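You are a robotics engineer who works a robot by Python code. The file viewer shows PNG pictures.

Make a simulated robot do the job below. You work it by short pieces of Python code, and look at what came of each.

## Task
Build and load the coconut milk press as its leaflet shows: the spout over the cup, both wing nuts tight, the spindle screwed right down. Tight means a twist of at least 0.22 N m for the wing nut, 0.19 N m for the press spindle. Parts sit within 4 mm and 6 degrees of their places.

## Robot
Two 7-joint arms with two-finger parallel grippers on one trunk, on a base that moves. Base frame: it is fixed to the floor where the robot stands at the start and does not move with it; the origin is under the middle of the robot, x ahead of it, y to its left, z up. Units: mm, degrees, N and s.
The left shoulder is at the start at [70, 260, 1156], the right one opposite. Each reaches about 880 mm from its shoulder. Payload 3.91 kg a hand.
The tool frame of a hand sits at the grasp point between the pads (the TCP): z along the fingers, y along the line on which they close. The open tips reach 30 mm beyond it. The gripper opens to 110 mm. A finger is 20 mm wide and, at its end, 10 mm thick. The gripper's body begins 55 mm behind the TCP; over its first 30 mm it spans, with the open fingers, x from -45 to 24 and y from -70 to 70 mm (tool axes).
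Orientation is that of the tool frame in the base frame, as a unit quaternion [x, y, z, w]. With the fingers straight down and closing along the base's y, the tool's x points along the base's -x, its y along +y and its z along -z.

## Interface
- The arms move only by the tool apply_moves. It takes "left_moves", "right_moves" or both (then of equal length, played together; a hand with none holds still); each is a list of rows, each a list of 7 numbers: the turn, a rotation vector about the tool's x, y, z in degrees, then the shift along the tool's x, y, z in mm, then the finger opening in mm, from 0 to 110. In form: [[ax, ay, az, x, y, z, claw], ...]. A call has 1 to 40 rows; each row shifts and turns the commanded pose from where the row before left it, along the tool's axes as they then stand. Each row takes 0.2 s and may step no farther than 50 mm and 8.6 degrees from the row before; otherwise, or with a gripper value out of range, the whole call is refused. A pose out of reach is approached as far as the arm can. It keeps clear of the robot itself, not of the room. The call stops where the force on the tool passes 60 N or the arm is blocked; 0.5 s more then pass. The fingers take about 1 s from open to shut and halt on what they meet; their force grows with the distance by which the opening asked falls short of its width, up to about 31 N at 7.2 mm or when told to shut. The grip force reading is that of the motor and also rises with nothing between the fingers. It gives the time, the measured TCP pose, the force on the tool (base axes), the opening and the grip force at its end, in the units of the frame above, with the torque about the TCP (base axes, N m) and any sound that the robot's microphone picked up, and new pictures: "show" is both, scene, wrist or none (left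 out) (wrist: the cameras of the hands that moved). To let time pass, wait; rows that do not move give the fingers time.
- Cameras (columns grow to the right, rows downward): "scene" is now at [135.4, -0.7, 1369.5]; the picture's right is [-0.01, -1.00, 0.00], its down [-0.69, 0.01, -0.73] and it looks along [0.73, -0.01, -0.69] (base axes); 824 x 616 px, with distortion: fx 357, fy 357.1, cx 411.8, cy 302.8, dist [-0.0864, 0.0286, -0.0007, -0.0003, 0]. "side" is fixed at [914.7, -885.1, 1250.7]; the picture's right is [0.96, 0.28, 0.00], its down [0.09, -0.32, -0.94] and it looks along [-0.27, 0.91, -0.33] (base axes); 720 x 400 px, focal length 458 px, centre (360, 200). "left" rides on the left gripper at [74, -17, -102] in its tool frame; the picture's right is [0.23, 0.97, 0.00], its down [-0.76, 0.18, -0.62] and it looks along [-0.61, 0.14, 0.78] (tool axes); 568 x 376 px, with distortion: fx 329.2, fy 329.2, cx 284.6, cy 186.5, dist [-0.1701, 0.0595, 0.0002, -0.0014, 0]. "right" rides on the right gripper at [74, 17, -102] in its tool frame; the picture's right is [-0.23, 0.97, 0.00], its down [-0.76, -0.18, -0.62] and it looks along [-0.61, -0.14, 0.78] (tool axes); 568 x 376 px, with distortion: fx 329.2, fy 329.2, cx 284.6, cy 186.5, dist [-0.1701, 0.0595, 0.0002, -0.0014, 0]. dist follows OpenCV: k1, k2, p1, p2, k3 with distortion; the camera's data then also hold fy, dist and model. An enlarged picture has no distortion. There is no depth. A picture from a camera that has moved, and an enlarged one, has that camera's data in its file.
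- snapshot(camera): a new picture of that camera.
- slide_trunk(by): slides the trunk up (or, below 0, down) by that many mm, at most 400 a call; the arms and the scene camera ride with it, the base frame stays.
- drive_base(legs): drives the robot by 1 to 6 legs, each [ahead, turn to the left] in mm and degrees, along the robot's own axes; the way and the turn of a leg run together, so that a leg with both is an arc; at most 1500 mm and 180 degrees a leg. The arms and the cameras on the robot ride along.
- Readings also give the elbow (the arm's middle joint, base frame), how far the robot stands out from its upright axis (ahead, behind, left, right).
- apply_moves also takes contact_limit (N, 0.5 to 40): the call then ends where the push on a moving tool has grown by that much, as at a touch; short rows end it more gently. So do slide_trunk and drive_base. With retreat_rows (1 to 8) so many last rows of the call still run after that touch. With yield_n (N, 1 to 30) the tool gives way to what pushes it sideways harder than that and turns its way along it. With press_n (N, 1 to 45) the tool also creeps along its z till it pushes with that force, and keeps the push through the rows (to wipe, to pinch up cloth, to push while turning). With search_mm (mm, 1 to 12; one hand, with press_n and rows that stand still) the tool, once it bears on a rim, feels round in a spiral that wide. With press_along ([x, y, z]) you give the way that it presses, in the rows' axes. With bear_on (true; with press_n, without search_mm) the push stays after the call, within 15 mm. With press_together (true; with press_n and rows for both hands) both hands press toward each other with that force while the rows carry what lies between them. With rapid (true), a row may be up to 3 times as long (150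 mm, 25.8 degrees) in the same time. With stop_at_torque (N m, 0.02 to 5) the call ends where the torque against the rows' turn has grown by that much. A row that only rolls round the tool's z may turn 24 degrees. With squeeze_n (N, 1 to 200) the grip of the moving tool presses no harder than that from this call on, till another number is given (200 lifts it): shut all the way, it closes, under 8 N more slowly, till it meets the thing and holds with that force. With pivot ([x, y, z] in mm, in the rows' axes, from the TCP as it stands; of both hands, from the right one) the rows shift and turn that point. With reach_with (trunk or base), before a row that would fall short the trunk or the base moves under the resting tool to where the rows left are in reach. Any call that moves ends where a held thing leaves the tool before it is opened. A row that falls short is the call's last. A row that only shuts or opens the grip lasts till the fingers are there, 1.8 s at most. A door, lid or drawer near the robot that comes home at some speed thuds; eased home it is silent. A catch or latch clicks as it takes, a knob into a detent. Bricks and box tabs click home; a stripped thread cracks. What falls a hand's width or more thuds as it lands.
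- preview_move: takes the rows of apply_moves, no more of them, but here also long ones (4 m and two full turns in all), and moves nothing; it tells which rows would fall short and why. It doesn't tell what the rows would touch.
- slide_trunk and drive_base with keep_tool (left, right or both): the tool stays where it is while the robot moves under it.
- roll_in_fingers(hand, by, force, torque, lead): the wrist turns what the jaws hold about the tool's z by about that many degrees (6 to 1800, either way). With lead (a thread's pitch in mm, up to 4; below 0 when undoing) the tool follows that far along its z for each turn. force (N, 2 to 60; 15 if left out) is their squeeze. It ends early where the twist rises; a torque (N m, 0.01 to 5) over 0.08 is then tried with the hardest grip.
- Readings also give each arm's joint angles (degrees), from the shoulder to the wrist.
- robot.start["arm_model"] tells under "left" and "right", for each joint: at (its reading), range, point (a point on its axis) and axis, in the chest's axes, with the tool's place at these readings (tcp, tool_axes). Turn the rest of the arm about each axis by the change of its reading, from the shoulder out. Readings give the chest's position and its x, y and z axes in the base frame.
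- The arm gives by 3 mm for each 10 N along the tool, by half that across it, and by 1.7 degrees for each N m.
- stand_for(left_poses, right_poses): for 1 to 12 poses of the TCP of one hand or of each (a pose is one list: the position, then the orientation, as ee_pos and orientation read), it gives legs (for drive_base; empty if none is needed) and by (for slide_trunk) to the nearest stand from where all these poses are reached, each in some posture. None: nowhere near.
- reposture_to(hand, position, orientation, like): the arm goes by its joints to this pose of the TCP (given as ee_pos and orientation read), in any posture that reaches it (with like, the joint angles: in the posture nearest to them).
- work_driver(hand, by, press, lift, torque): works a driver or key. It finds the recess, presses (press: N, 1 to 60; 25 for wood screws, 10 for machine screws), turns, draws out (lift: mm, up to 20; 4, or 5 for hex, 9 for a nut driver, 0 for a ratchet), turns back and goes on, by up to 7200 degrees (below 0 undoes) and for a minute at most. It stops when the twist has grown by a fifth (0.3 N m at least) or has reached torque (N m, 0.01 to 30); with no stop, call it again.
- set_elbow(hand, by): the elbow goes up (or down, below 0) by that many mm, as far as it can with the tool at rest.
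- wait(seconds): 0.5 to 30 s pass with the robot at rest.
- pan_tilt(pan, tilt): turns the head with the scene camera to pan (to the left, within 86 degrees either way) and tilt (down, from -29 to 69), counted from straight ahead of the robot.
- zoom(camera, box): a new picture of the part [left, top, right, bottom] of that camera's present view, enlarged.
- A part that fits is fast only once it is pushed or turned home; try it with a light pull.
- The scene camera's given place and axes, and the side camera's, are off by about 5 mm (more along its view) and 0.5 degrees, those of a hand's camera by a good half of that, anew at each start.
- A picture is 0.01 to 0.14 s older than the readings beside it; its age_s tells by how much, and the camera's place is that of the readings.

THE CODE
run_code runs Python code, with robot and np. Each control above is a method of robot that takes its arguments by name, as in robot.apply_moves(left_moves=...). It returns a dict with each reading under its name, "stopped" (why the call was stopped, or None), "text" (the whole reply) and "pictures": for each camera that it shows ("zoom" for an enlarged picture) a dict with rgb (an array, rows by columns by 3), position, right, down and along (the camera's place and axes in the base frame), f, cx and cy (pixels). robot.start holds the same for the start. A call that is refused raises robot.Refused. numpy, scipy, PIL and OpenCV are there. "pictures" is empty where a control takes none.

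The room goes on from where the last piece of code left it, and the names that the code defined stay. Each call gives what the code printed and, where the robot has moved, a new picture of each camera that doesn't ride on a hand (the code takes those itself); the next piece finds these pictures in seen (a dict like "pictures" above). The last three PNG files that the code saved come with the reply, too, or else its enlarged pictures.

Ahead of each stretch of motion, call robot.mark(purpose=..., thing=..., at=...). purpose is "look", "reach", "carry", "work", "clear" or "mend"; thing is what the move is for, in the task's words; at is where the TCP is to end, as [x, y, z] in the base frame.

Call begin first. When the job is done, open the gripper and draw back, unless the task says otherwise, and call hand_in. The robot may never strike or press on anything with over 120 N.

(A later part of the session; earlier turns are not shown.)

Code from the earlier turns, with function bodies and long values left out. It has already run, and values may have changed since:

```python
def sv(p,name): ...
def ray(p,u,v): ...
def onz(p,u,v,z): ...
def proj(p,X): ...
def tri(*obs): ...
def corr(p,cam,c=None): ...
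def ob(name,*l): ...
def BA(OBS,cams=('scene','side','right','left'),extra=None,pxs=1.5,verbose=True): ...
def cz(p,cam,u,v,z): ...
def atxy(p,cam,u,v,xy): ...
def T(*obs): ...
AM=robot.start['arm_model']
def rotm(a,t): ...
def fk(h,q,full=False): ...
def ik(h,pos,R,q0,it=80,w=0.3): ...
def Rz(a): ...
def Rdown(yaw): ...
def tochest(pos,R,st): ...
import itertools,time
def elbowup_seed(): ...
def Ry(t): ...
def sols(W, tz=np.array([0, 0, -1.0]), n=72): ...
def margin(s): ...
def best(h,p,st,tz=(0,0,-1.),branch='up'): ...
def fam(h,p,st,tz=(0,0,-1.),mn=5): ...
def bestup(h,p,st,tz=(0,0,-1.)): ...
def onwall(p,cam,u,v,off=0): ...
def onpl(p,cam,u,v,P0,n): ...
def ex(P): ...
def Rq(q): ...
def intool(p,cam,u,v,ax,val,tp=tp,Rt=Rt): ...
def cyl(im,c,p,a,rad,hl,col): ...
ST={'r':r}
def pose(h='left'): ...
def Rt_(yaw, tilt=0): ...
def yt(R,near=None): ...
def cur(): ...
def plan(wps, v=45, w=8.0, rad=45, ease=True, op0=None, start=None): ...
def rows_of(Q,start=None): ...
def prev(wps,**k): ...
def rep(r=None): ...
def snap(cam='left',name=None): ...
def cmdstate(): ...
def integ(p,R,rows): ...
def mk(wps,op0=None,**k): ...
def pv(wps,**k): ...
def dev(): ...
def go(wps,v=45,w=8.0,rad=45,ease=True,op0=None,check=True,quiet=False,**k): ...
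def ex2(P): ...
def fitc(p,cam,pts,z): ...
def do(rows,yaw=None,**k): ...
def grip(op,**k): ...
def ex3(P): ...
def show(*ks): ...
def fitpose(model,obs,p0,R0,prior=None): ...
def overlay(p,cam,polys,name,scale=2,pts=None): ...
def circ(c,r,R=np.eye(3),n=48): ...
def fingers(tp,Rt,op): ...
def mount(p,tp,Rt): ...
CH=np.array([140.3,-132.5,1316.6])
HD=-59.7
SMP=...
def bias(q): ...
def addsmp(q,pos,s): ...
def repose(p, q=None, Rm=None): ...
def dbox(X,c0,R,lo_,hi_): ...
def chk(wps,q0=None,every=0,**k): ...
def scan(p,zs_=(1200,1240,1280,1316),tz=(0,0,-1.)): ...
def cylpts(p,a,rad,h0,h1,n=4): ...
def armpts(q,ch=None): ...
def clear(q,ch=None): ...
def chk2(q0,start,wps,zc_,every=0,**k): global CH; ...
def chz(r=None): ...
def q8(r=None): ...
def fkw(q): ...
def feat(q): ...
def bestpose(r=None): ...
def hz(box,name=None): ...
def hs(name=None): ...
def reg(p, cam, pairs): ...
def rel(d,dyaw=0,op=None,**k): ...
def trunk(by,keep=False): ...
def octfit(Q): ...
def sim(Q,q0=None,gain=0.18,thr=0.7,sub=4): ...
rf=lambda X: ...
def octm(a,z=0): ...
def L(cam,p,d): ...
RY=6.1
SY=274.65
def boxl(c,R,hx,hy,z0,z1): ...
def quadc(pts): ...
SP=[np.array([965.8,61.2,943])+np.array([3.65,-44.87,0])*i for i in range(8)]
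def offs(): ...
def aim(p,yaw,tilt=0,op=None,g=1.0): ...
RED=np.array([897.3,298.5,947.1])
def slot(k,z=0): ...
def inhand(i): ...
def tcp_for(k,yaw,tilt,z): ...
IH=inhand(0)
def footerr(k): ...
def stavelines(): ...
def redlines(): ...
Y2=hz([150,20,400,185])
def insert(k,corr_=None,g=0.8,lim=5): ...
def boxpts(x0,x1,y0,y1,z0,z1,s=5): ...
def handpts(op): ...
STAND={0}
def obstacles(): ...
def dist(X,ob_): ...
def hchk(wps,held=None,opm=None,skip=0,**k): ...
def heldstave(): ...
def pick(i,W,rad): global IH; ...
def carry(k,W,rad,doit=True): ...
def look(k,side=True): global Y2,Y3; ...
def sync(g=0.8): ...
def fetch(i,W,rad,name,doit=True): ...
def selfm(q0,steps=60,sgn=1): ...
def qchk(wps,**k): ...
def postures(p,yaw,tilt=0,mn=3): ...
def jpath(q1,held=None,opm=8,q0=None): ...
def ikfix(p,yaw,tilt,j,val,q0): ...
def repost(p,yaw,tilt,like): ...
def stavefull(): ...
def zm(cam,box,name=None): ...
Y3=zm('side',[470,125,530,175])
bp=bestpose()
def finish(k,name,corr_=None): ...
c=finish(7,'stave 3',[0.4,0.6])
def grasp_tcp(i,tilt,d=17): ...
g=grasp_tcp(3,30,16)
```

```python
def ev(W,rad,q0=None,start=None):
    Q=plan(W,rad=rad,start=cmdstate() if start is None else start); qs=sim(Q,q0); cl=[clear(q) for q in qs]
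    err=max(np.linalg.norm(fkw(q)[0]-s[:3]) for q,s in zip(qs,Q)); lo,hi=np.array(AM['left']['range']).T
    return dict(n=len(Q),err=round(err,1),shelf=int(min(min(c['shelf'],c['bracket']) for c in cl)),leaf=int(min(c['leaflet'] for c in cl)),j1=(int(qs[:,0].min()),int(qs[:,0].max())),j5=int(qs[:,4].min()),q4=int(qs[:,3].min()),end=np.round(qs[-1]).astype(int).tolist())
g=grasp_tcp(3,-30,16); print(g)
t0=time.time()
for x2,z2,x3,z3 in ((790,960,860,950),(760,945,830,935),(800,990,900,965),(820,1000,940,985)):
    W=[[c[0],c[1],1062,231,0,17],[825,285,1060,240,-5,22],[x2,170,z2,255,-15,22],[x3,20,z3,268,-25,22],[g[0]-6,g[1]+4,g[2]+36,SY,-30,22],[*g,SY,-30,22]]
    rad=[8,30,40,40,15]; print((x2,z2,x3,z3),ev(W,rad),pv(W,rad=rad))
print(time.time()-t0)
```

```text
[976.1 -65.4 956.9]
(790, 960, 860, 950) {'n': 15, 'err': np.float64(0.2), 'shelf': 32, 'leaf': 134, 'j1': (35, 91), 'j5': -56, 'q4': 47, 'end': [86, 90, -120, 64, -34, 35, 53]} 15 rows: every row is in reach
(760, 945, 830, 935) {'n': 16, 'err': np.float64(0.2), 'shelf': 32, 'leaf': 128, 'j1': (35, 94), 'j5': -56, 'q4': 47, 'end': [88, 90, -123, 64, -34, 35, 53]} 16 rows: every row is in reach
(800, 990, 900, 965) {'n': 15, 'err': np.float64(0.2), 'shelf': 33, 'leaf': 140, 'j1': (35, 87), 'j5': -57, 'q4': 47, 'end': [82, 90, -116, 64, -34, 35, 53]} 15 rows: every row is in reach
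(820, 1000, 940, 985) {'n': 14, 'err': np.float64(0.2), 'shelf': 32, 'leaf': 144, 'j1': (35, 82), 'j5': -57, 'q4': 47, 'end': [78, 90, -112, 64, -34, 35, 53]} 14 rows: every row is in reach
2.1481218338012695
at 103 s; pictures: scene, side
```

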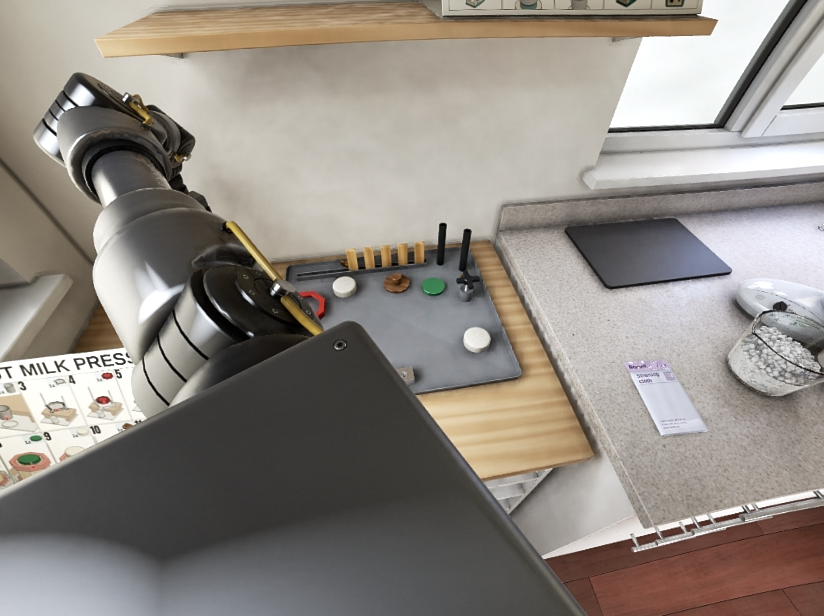

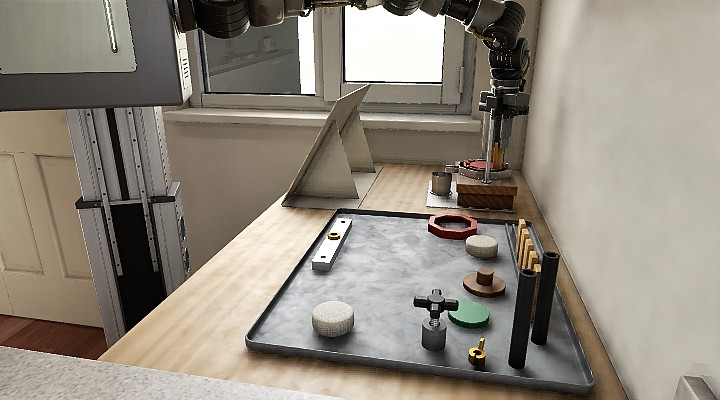

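```python
def safe(W,rad,held=None,opm=None,minshelf=16):
    e=ev(W,rad); t=pv(W,rad=rad); print(e,t); hchk(W,held=held,opm=opm,rad=rad)
    return e['err']<3 and e['shelf']>=minshelf and e['leaf']>25 and 'every row' in t
W=[[c[0],c[1],1062,231,0,17],[825,285,1060,240,-5,22],[800,170,990,255,-15,22],[900,20,975,268,-25,22],[g[0]-2,g[1]+2,g[2]+36,SY,-30,22],[*g,SY,-30,22]]
rad=[8,30,40,40,15]
assert safe(W,rad)
robot.mark(purpose='reach',thing='stave 4',at=g.tolist())
pick(3,W,rad); sync()
Y1=hz([230,80,350,200]); overlay(Y1,'left',stavefull()+stavelines()[:1],'z1.png',1.3)
t1=tcp_for(2,366.1,-30,5); print(t1)
W=[[g[0],g[1],g[2]+35,SY,-30,0],[890,40,1000,295,-30,0],[800,180,1035,335,-30,0],[805,295,1056,362,-30,0],[t1[0]-25,t1[1]-12,t1[2]+9,366.1,-30,0],[*t1[:2],t1[2]+7,366.1,-30,0],[*t1,366.1,-30,0]]
rad=[12,40,40,30,10,3]
print(safe(W,rad,heldstave(),8))
```

```text
{'n': 15, 'err': np.float64(0.2), 'shelf': 33, 'leaf': 141, 'j1': (35, 85), 'j5': -57, 'q4': 47, 'end': [81, 90, -115, 64, -34, 35, 53]} 15 rows: every row is in reach
   hand: {'st0': 7.1, 'st7': 3.6, 'rodN': 8.4}
None off [0.3 1.4 1.9] [81.7, 90.0, -116.5, 63.6, -33.8, 35.4, 52.6] {'shelf': 71, 'bracket': 108, 'leaflet': 144, 'wall': 33}
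grip 7.8 [-0.7, -0.7, 0.7] IH [-1.   0.  18.6] [0.5, 0.0, 0.866] y off -0.3
[ 883.   337.5 1047.7]
{'n': 16, 'err': np.float64(0.2), 'shelf': 70, 'leaf': 120, 'j1': (81, 88), 'j5': -44, 'q4': 64, 'end': [82, 135, -103, 79, -43, 2, 104]} 16 rows: every row is in reach
   hand: {'st1': 13.4, 'rodF': 13.9, 'held-st1': 4.3, 'held-tray': 4.6, 'held-block': 16.6}
True
at 108 s; pictures: scene, side, z1.png
```

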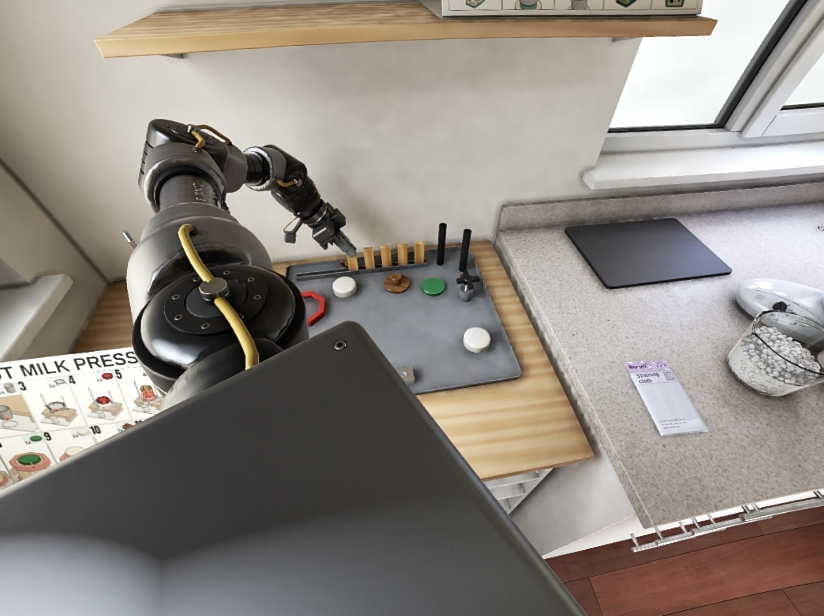

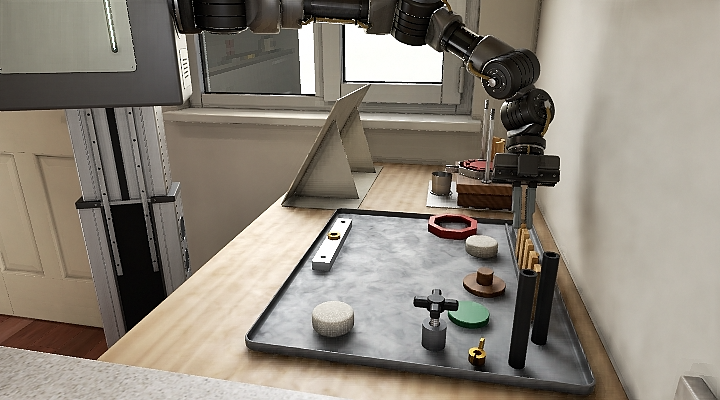

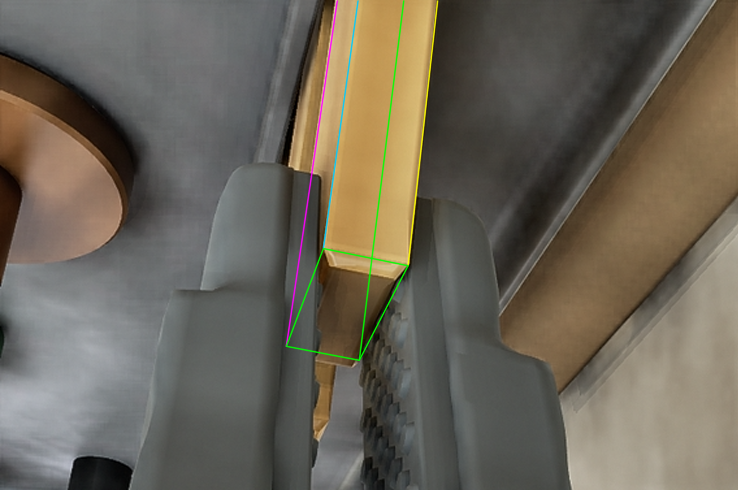

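```python
robot.mark(purpose='carry',thing='stave 4',at=tcp_for(2,366.1,-30,-14).tolist())
r=go(W,rad=rad,quiet=True); print(r['stopped'],r['left_joint angles'],'foot-slot',footerr(2),'meas-best',pose()[0]-bestpose()[0])
def look(k):
    global Y2,Y3
    p=hs(); uv=proj(corr(p,'left'),slot(k))[0]; t=max(0,int(uv[1]-50)); Y2=hz([int(uv[0]-90),t,int(uv[0]+90),t+120]); overlay(Y2,'left',redlines()+stavelines(),'z1.png',1.3)
    Y3=zm('side',[455,128,521,178]); overlay(Y3,'side',stavefull()+[boxl(slot(k),Rz(RY+45*k),5.1,13.2,0,0)[0]],'z2.png',1.4)
look(2)
```

```text
None [83.8, 135.0, -102.5, 78.7, -44.8, 1.6, 102.3] foot-slot [ 0.4 -1.4  5.1] meas-best [-0.5  0.1  0. ]
at 111 s; pictures: scene, side, z1.png, z2.png
```

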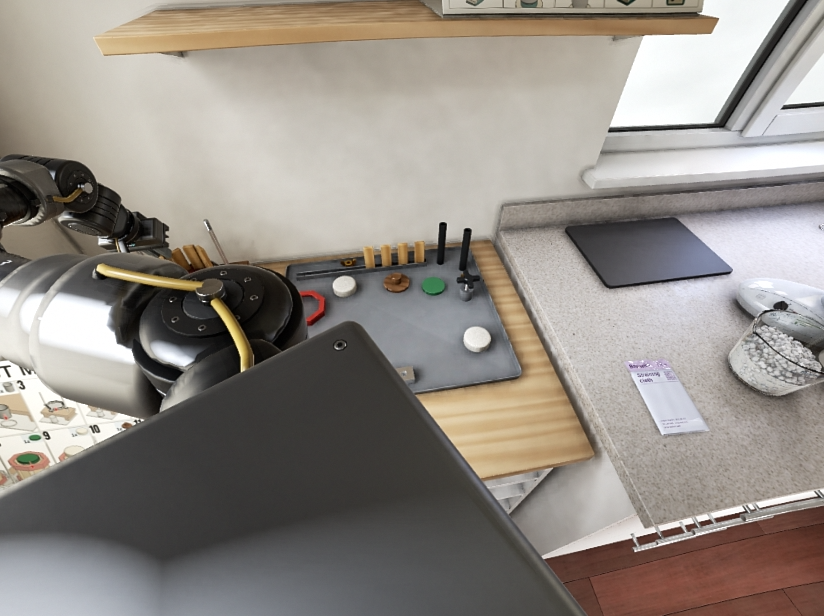

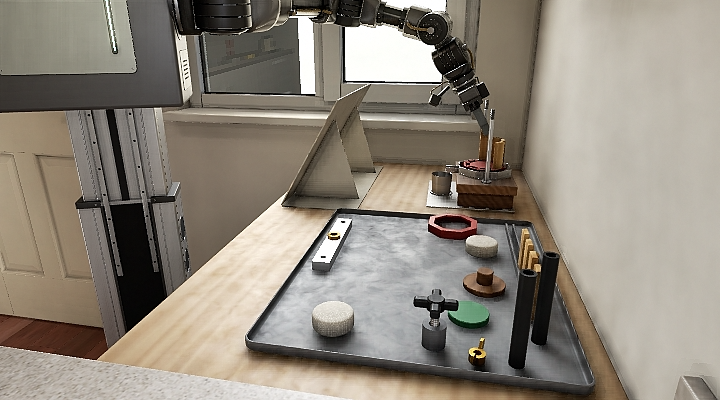

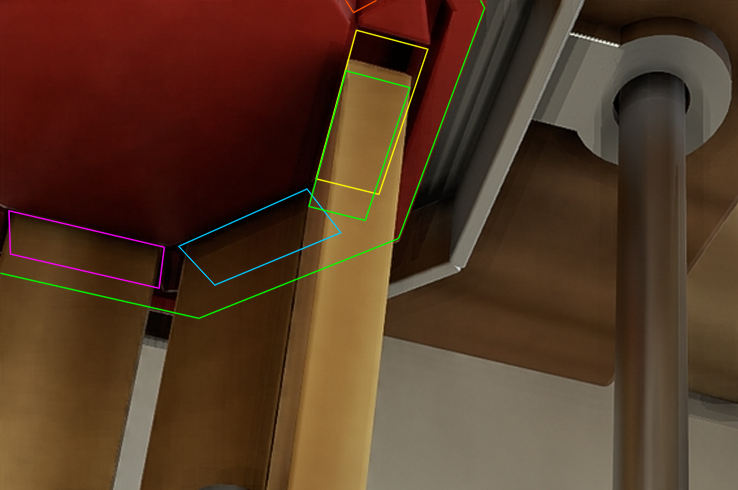

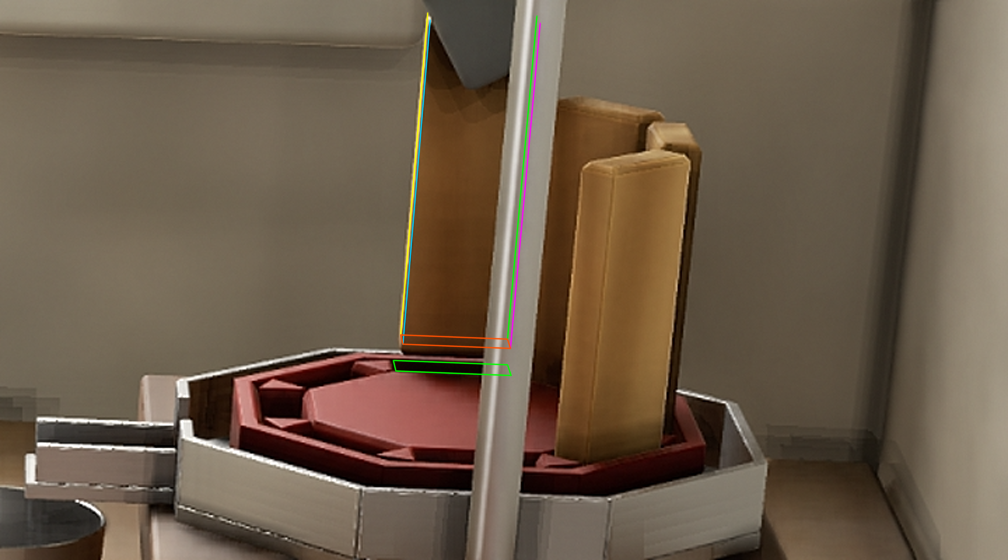

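```python
c=finish(2,'stave 4',[-0.4,1.1])
g=grasp_tcp(4,-30,14.5)
W=[[c[0]-14,c[1]-2,c[2]+28,366,-30,17],[805,280,1050,350,-30,22],[800,170,1005,320,-30,22],[900,0,985,285,-30,22],[g[0]-2,g[1]+2,g[2]+38,SY,-30,22],[*g,SY,-30,22]]
rad=[8,30,40,40,15]
assert safe(W,rad)
robot.mark(purpose='reach',thing='stave 5',at=g.tolist())
pick(4,W,rad); sync()
t1=tcp_for(6,366.1,-30,5)
W=[[g[0],g[1],g[2]+35,SY,-30,0],[890,20,1000,295,-30,0],[795,170,1035,340,-30,0],[810,255,1056,364,-30,0],[t1[0]-25,t1[1]+2,t1[2]+9,366.1,-30,0],[*t1[:2],t1[2]+7,366.1,-30,0],[*t1,366.1,-30,0]]
rad=[12,40,40,30,10,3]
print(safe(W,rad,heldstave(),8))
```

```text
stop foot-slot [ -1.2   0.3 -13.6] F [0.1, 1.0, 0.5] q [86.0, 134.8, -105.3, 77.7, -43.3, 1.2, 101.2]
{'n': 16, 'err': np.float64(0.2), 'shelf': 67, 'leaf': 119, 'j1': (73, 83), 'j5': -44, 'q4': 64, 'end': [73, 86, -105, 64, -36, 32, 55]} 16 rows: every row is in reach
   hand: {'st1': 4.4, 'st2': 3.0, 'rodF': 13.5}
None off [ 0.5 -0.5  0.9] [75.8, 86.1, -107.8, 64.0, -35.5, 31.8, 55.6] {'shelf': 71, 'bracket': 118, 'leaflet': 147, 'wall': 34}
grip 8.1 [0.6, 0.4, 0.6] IH [ 1.4  0.  14.7] [0.499, 0.0, 0.867] y off -0.4
{'n': 16, 'err': np.float64(0.2), 'shelf': 68, 'leaf': 114, 'j1': (75, 83), 'j5': -42, 'q4': 65, 'end': [76, 131, -103, 92, -40, -6, 117]} 16 rows: every row is in reach
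   hand: {'st7': 9.7, 'rodN': 9.8, 'held-st7': 4.3, 'held-tray': 4.6, 'held-block': 24.9}
True
at 119 s; pictures: scene, side
```

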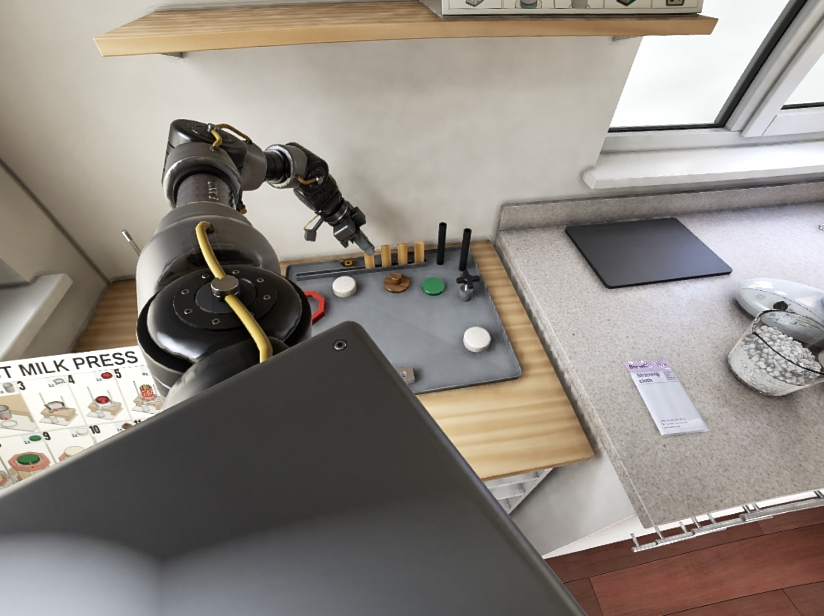

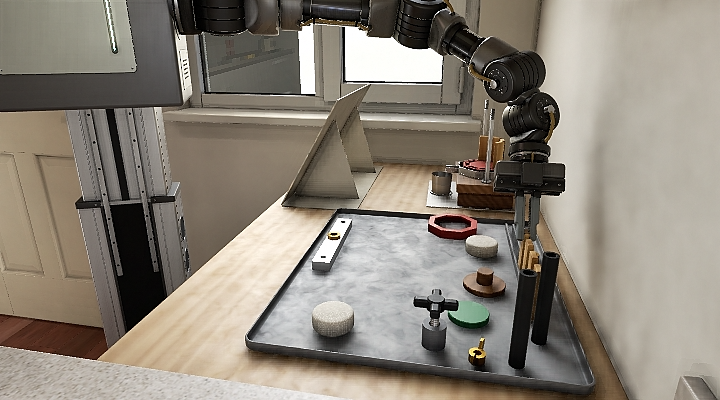

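```python
robot.mark(purpose='carry',thing='stave 5',at=tcp_for(6,366.1,-30,-14).tolist())
r=go(W,rad=rad,quiet=True); print(r['stopped'],r['left_joint angles'],'foot-slot',footerr(6),'meas-best',pose()[0]-bestpose()[0])
look(6); hchk([[*tcp_for(6,366.1,-30,-15),366.1,-30,0]],opm=8); hchk([[*tcp_for(6,366.1,-30,-15),366.1,-30,0]],opm=17)
```

```text
None [83.6, 132.4, -100.6, 90.6, -47.2, -8.4, 113.2] foot-slot [-0.   2.   4.9] meas-best [-0.4  0.6  0.7]
   hand: {'st0': 22.9, 'st7': 0.3, 'rodN': 8.7}
   hand: {'st0': 20.6, 'st7': 1.0, 'rodN': 8.7}
at 122 s; pictures: scene, side, z1.png, z2.png
```

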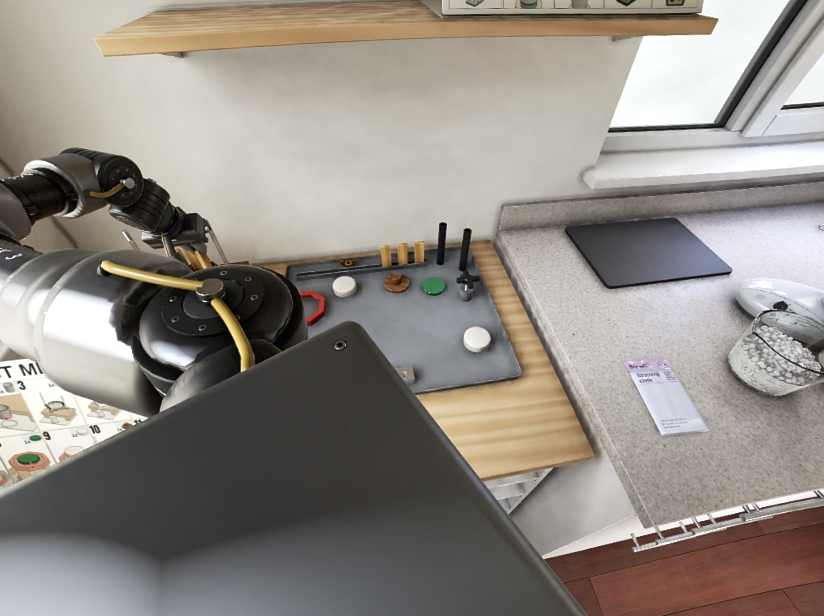

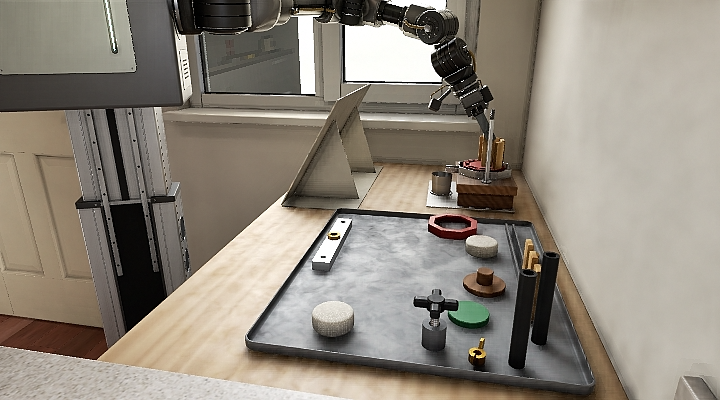

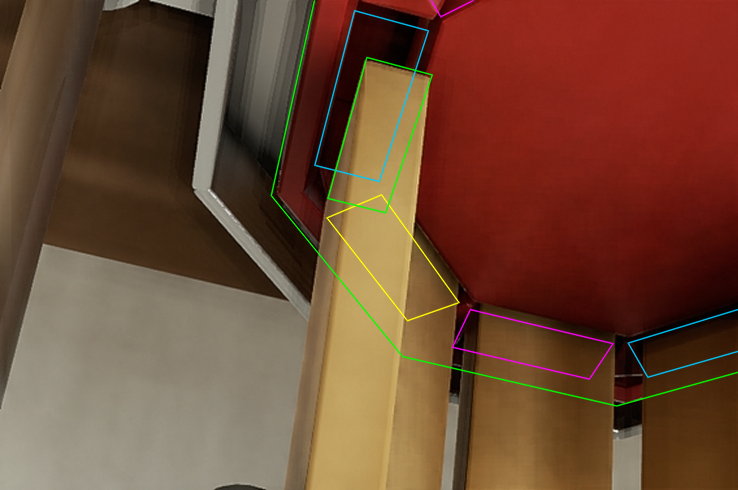

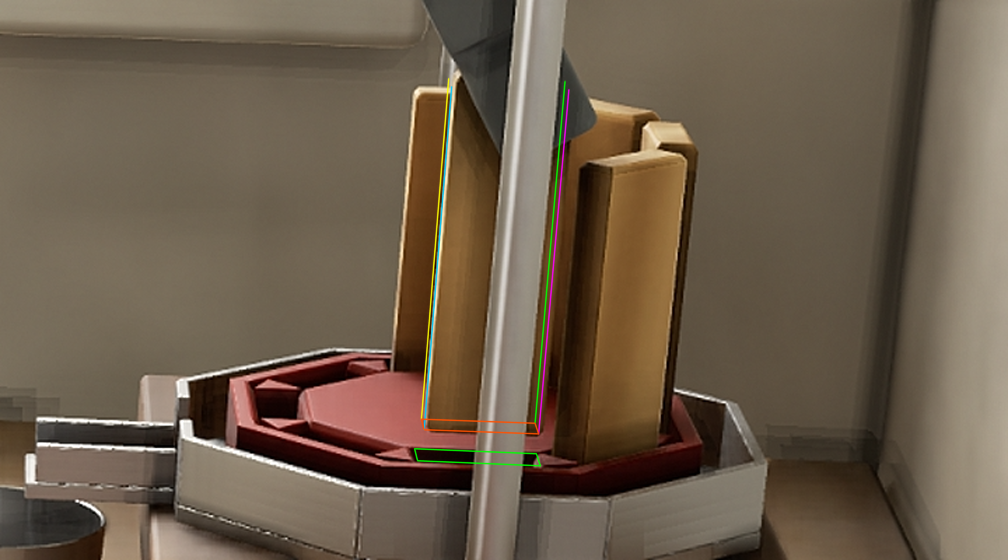

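```python
RED[0]-=0.7
def finish2(k,name,corr_,depth):
    e=footerr(k); r=go([rel([*corr_,-2]),rel([*corr_,-e[2]-depth])],v=4,rad=1,ease=False,contact_limit=4,quiet=True)
    e=footerr(k); print('stop' if r['stopped'] else 'no stop',e,r['left_contact_force']); assert e[2]<-5
    STAND.add(k); c=cmdstate(); robot.mark(purpose='clear',thing=name,at=[c[0],c[1],1060]); do([[0,0,0,0,0,0,17]]); sync(); return cmdstate()
c=finish2(6,'stave 5',[-1.2,-1.6],8.5)
Y3=zm('side',[455,128,521,178],'z2.png')
# next: front-left slot (k=3), front-right (k=5), front (k=4)
for i,k,yw,tl in ((5,3,231.1,-15),(5,3,231.1,0),(5,3,411.1,-15),(5,5,321.1,-15),(5,4,276.1,-15)):
    g=grasp_tcp(i,tl,16); IH0=IH; IH=(np.array([0,0,16.]),Rt_(SY,tl).T@[0,0,-1.]); t1=tcp_for(k,yw,tl,-14.5); st0=ST['cmd'],ST['yaw']
    ST['cmd']=(t1+[0,0,20],Rt_(yw,tl)); ST['yaw']=yw; print(k,yw,tl); hchk([[*t1,yw,tl,0]],opm=8); ST['cmd'],ST['yaw']=st0; IH=IH0
for tl in (-15,-8):
    g=grasp_tcp(5,tl,16)
    W=[[c[0]-14,c[1]-2,c[2]+26,366,-30,17],[805,250,1050,352,-30,22],[800,150,1000,320,-28,22],[900,-30,980,285,-22,22],[g[0]-2,g[1]+2,g[2]+38,SY,tl,22],[*g,SY,tl,22]]
    rad=[8,30,40,40,15]; print(safe(W,rad))
```

```text
no stop [-0.4 -0.8 -8.3] [1.3, 0.4, -0.2]
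3 231.1 -15
   hand: {'st2': 5.4, 'rodF': 7.9}
3 231.1 0
   hand: {'st2': 6.6, 'rodF': 21.0}
3 411.1 -15
   hand: {'st2': 3.5}
5 321.1 -15
   hand: {'st6': 3.5}
4 276.1 -15
   hand: {}
{'n': 17, 'err': np.float64(0.2), 'shelf': 65, 'leaf': 120, 'j1': (75, 82), 'j5': -65, 'q4': 56, 'end': [76, 75, -96, 56, -61, 18, 49]} 17 rows: every row is in reach
   hand: {'st0': 22.2, 'st6': 2.3, 'st7': 0.8, 'rodN': 10.3}
True
{'n': 17, 'err': np.float64(0.2), 'shelf': 65, 'leaf': 120, 'j1': (75, 82), 'j5': -71, 'q4': 51, 'end': [79, 70, -97, 51, -68, 14, 48]} 17 rows: every row is in reach
   hand: {'st0': 22.2, 'st6': 2.3, 'st7': 0.8, 'rodN': 10.3}
True
at 125 s; pictures: scene, side, z2.png
```

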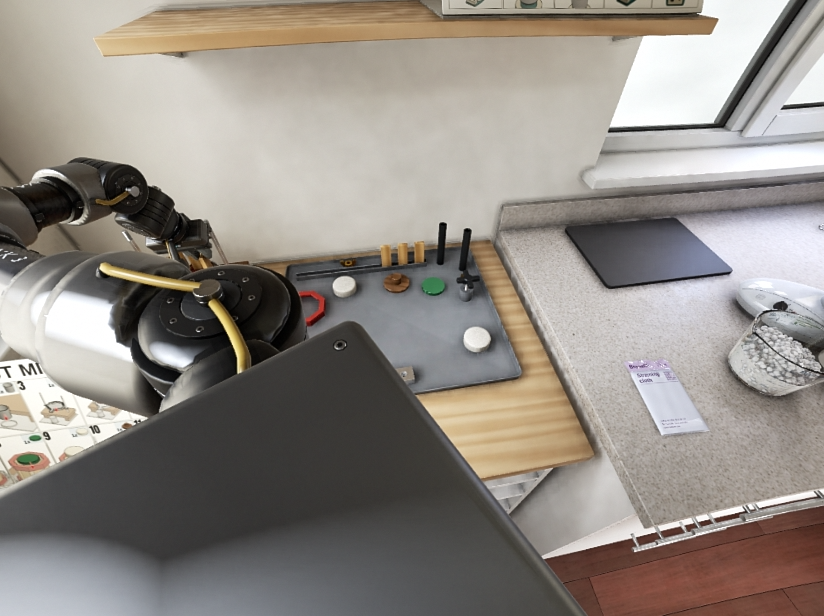

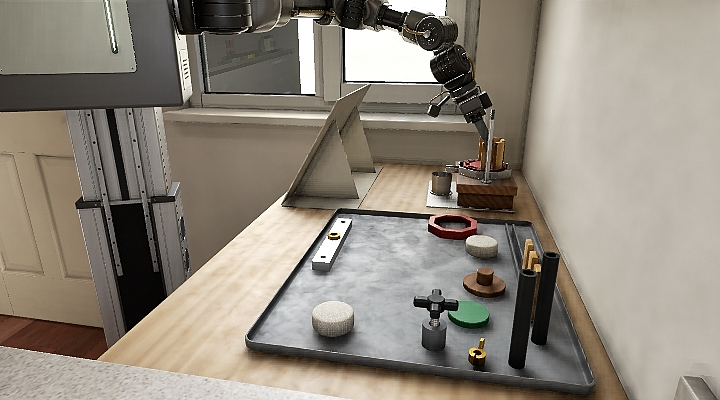

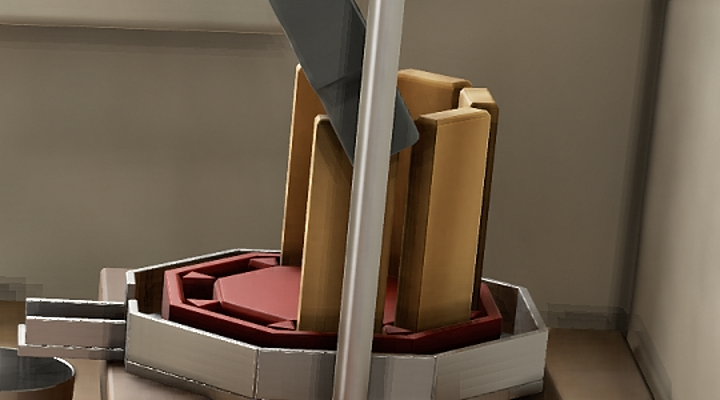

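```python
tl=-4; g=grasp_tcp(5,tl,16)
W=[[c[0]-14,c[1]-2,c[2]+26,366,-30,17],[805,250,1050,352,-30,22],[800,150,1000,320,-28,22],[900,-30,980,285,-20,22],[g[0]-2,g[1]+2,g[2]+38,SY,tl,22],[*g,SY,tl,22]]
rad=[8,30,40,40,15]; assert safe(W,rad)
robot.mark(purpose='reach',thing='stave 6',at=g.tolist())
pick(5,W,rad); sync()
t1=tcp_for(3,231.1,tl,5)
W=[[g[0],g[1],g[2]+35,SY,tl,0],[900,-30,1000,270,-18,0],[795,150,1025,255,-15,0],[800,300,1060,238,-6,0],[t1[0]-20,t1[1]+6,t1[2]+10,231.1,tl,0],[*t1[:2],t1[2]+7,231.1,tl,0],[*t1,231.1,tl,0]]
rad=[12,40,40,30,10,3]
if safe(W,rad,heldstave(),8):
    robot.mark(purpose='carry',thing='stave 6',at=tcp_for(3,231.1,tl,-14).tolist())
    r=go(W,rad=rad,quiet=True); print(r['stopped'],r['left_joint angles'],'foot-slot',footerr(3),'meas-best',pose()[0]-bestpose()[0]); look(3)
```

```text
{'n': 17, 'err': np.float64(0.2), 'shelf': 64, 'leaf': 120, 'j1': (74, 82), 'j5': -75, 'q4': 47, 'end': [79, 67, -97, 47, -72, 11, 46]} 17 rows: every row is in reach
   hand: {'st0': 22.2, 'st6': 2.3, 'st7': 0.8, 'rodN': 10.3}
None off [ 1.3  0.9 -3.6] [79.1, 66.6, -98.5, 45.8, -70.8, 12.2, 45.6] {'shelf': 83, 'bracket': 208, 'leaflet': 179, 'wall': 32}
grip 8.0 [1.1, -0.2, 0.0] IH [-0.3  0.  16.6] [0.066, 0.0, 0.998] y off -1.5
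{'n': 16, 'err': np.float64(0.2), 'shelf': 62, 'leaf': 145, 'j1': (50, 84), 'j5': -74, 'q4': 48, 'end': [51, 112, -107, 51, -53, 46, -28]} 16 rows: every row is in reach
   hand: {'st2': 8.5, 'held-st2': 4.1, 'held-tray': 4.5}
None [51.9, 111.3, -109.4, 51.1, -51.1, 46.3, -26.6] foot-slot [0.5 0.5 0.3] meas-best [-0.9  0.8  3.3]
at 133 s; pictures: scene, side, z1.png, z2.png
```

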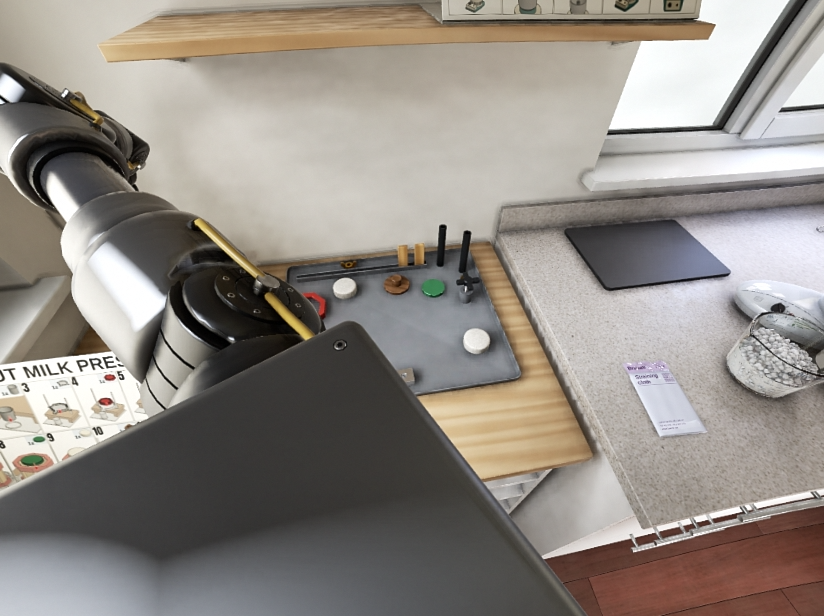

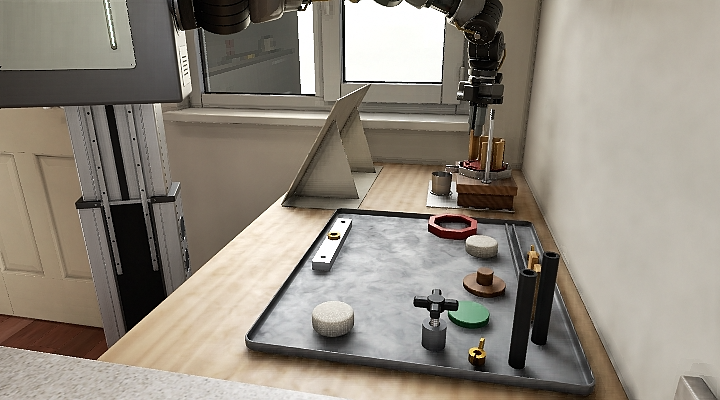

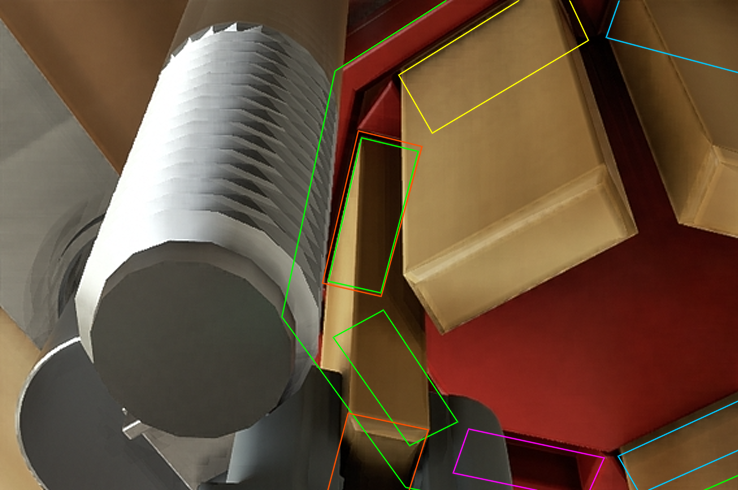

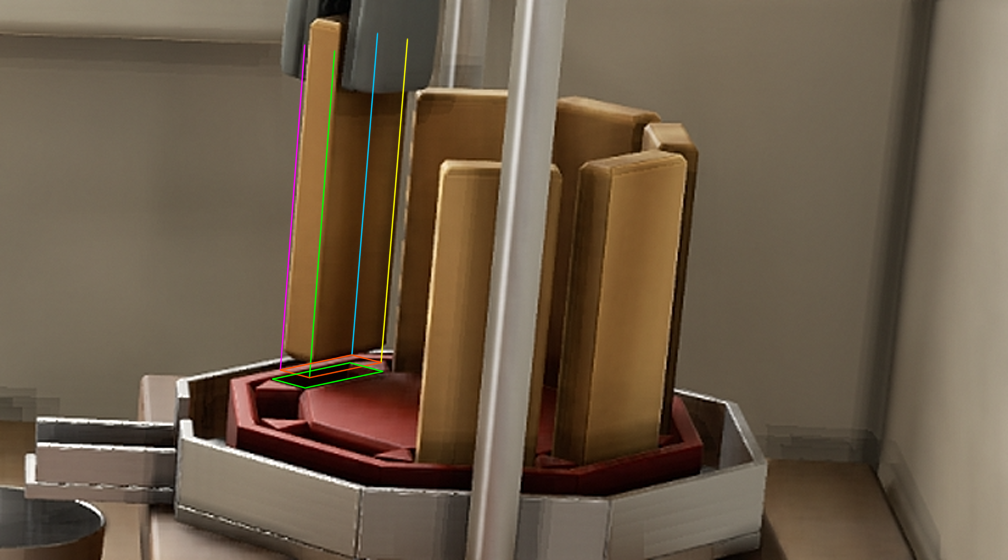

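```python
r=ST['r']; print(r['trunk travel left (down, up)'],r['chest position'],r['right_ee_pos'],r['right_joint angles'],chz(),CH,pose()[0],fkw(q8())[0],bias(q8()))
print(Rz(HD)@fk('right',r['right_joint angles'])[0]-r['right_ee_pos'], Rz(HD)@fk('right',[144.3,30.3,-91.2,125.2,-82.2,53.2,-171.7])[0]-[155.3,-520.6,1364.9])
for q,p_,s in SMP[-26:]:
    if s==.6: print(np.round(q).tolist(),p_,p_-fkw(q)[0])
```

```text
[-832.0, 108.0] [140.0, -132.2, 1324.8] [155.8, -519.9, 1365.0] [143.3, 30.6, -91.0, 126.4, -81.3, 52.2, -170.2] 1321.6 [ 140.3 -132.5 1317.6] [ 865.7  326.5 1047.3] [ 867.3  325.8 1043.7] [-0.7 -0.   0.5]
[ -139.3   133.  -1325. ] [ -139.   134. -1317.]
[7.0, 87.0, -78.0, 10.0, -58.0, 67.0, 9.0, 1319.0] [ 936.4  303.  1030. ] [-0.4 -0.3  0.5]
[33.0, 83.0, -43.0, 50.0, -79.0, 2.0, 29.0, 1319.0] [970.5  17.5 960.2] [ 0.2  1.  -2.6]
[40.0, 102.0, -110.0, 35.0, -41.0, 58.0, 70.0, 1319.0] [ 922.   330.1 1048.4] [-0.3 -0.6 -2.7]
[46.0, 101.0, -117.0, 34.0, -38.0, 58.0, 72.0, 1316.0] [ 921.6  332.  1031.4] [-1.   0.3  0.6]
[-54.0, 108.0, 1.0, 66.0, -41.0, 29.0, 63.0, 1316.0] [973.1 -29.2 961.8] [-0.6 -1.   0.6]
[-65.0, 102.0, 26.0, 62.0, -57.0, 22.0, 52.0, 1316.0] [973.3 -29.1 961.7] [-0.7 -1.6  1.3]
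[-36.0, 85.0, 31.0, 44.0, -84.0, 1.0, 3.0, 1316.0] [962.9 109.7 996.3] [-0.9  0.7  4.5]
[40.0, 96.0, -59.0, 62.0, -76.0, 13.0, 17.0, 1321.0] [ 953.7   71.1 1028.2] [ 0.4 -0.5 -0.3]
[37.0, 106.0, -91.0, 48.0, -54.0, 43.0, -22.0, 1321.0] [ 926.5  271.8 1049.9] [-1.3 -1.4 -1.5]
[40.0, 104.0, -95.0, 47.0, -51.0, 43.0, -21.0, 1319.0] [ 928.8  273.7 1030.4] [-0.4  0.1 -0.3]
[82.0, 90.0, -116.0, 64.0, -34.0, 35.0, 53.0, 1319.0] [976.2 -63.4 959.5] [-0.8  0.7  2.1]
[84.0, 135.0, -102.0, 79.0, -45.0, 2.0, 102.0, 1319.0] [ 882.9  336.1 1047.9] [-1.4  0.1 -0.7]
[86.0, 135.0, -105.0, 78.0, -43.0, 1.0, 101.0, 1317.0] [ 882.   337.2 1030.2] [-0.8 -0.7  0.8]
[76.0, 86.0, -108.0, 64.0, -36.0, 32.0, 56.0, 1317.0] [ 980.  -111.8  956.7] [-0.9 -0.5  1.6]
[84.0, 132.0, -101.0, 91.0, -47.0, -8.0, 113.0, 1317.0] [ 894.7  259.9 1046.1] [-1.4  0.9  1.3]
[85.0, 132.0, -103.0, 90.0, -46.0, -9.0, 113.0, 1317.0] [ 895.3  255.7 1033.4] [ 0.2 -1.   2.3]
[79.0, 67.0, -98.0, 46.0, -71.0, 12.0, 46.0, 1317.0] [ 985.4 -160.5  957.5] [-0.5  0.7  4.7]
[79.0, 67.0, -98.0, 46.0, -71.0, 12.0, 46.0, 1322.0] [ 985.5 -161.7  957.4] [-0.5  0.1 -0.7]
[52.0, 111.0, -109.0, 51.0, -51.0, 46.0, -27.0, 1322.0] [ 865.7  326.5 1047.3] [-1.6  0.7  3.6]
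at 133 s; pictures: none, as the robot has not moved
```

```python
ST['rz']=1364.5
def chz(r=None): r=r or ST['r']; return ST['rz']-fk('right',r['right_joint angles'])[0][2]
ZOK=[i for i,s in enumerate(SMP) if i<14]
SMP.pop(); SMP.pop(); NOLD=len(SMP)
def bias(q):
    X=np.array([feat(s[0]) for s in SMP]); Y=np.array([s[1]-fkw(s[0])[0] for s in SMP]); n=np.array([s[2] for s in SMP])
    k=lambda A,B:1.0**2*np.exp(-((A[:,None]-B[None])**2).sum(-1)/2/260**2)+0.3**2*np.exp(-((A[:,None]-B[None])**2).sum(-1)/2/60**2)+1.0
    nz=n.copy(); nz[14:NOLD]=3.; K=k(X,X); kq=k(feat(q)[None],X)
    return np.r_[(kq@np.linalg.solve(K+np.diag(n**2),Y[:,:2]))[0],(kq@np.linalg.solve(K+np.diag(nz**2),Y[:,2]))]
_do=do
def do(rows,yaw=None,**k):
    r=_do(rows,yaw,**k); CH[2]=chz(); return r
def trunk(by,keep=False):
    z0=chz(); f0=fk('right',ST['r']['right_joint angles'])[0][2]; r=robot.slide_trunk(by=by,**({'keep_tool':'left'} if keep else {})); ST['r']=r
    ST['rz']=0.5*(ST['rz']+by)+0.5*r['right_ee_pos'][2]; CH[2]=chz()
    ST['cmd']=(bestpose()[0].copy(),ST['cmd'][1]); rep(); print(chz(),ST['rz'],r['right_ee_pos'],bestpose()[0])
CH[2]=chz(); print(CH,bestpose()[0],pose()[0],footerr(3)); look(3)
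```

```text
[ 140.3 -132.5 1324.5] [ 866.6  325.7 1046.5] [ 865.7  326.5 1047.3] [0.5 0.5 2.9]
at 133 s; pictures: z1.png, z2.png
```

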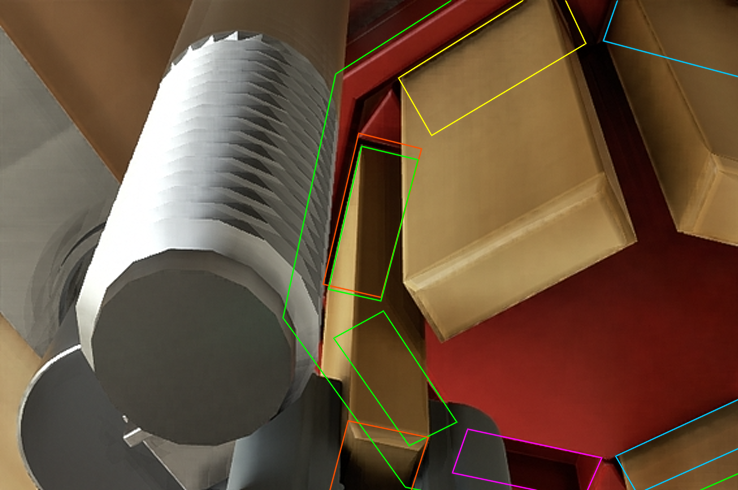

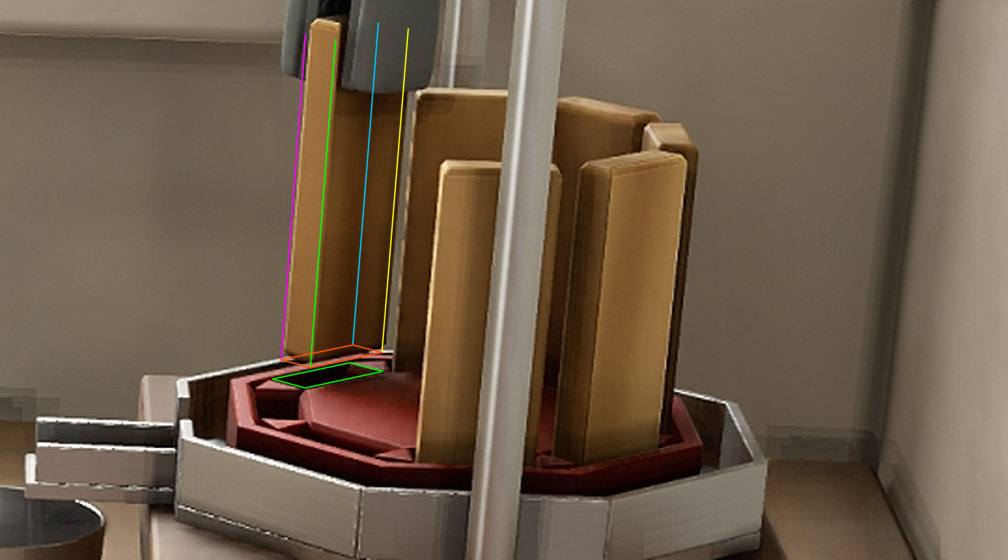

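```python
IH=(IH[0]-[0,0,2.2],IH[1])
c=finish(3,'stave 6',[-0.8,-0.3])
tl=-4; g=grasp_tcp(6,tl,16)
W=[[c[0],c[1],1060,231,tl,17],[800,280,1050,240,-12,22],[785,140,990,255,-22,22],[880,-50,975,270,-20,22],[g[0]-2,g[1]+2,g[2]+38,SY,tl,22],[*g,SY,tl,22]]
rad=[8,30,40,40,15]; assert safe(W,rad)
robot.mark(purpose='reach',thing='stave 7',at=g.tolist())
pick(6,W,rad); sync()
t1=tcp_for(5,321.1,tl,5)
W=[[g[0],g[1],g[2]+35,SY,tl,0],[890,-50,1000,282,-18,0],[800,140,1030,305,-15,0],[t1[0]-35,t1[1]-30,1060,319,-6,0],[*t1[:2],t1[2]+7,321.1,tl,0],[*t1,321.1,tl,0]]
rad=[12,40,40,20,3]
if safe(W,rad,heldstave(),8):
    robot.mark(purpose='carry',thing='stave 7',at=tcp_for(5,321.1,tl,-14).tolist())
    r=go(W,rad=rad,quiet=True); print(r['stopped'],r['left_joint angles'],'foot-slot',footerr(5),'meas-best',pose()[0]-bestpose()[0],chz()); look(5)
```

```text
stop foot-slot [ -1.5  -0.8 -13.7] F [-0.2, -0.1, 1.0] q [55.7, 110.4, -113.6, 51.2, -49.2, 45.3, -25.4]
{'n': 17, 'err': np.float64(0.2), 'shelf': 46, 'leaf': 145, 'j1': (50, 90), 'j5': -69, 'q4': 42, 'end': [85, 60, -113, 43, -65, 20, 52]} 17 rows: every row is in reach
   hand: {'st2': 7.1, 'st3': 3.0, 'rodF': 15.7}
None off [ 0.1  0.2 -0.6] [83.0, 59.8, -106.9, 40.6, -68.9, 17.5, 49.0] {'shelf': 78, 'bracket': 249, 'leaflet': 194, 'wall': 33}
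grip 7.7 [-0.5, 0.2, 0.3] IH [-0.2  0.  15.5] [0.07, 0.0, 0.998] y off -0.1
{'n': 15, 'err': np.float64(0.2), 'shelf': 55, 'leaf': 141, 'j1': (65, 88), 'j5': -71, 'q4': 43, 'end': [66, 119, -96, 68, -64, 23, 65]} 15 rows: every row is in reach
   hand: {'st6': 7.8, 'rodN': 24.0, 'held-st6': 4.3, 'held-tray': 4.6}
None [68.3, 118.9, -95.4, 66.5, -67.5, 21.0, 62.5] foot-slot [-0.2  1.5  6.2] meas-best [ 0.5 -0.7 -0. ] 1317.043577293149
at 144 s; pictures: scene, side, z1.png, z2.png
```

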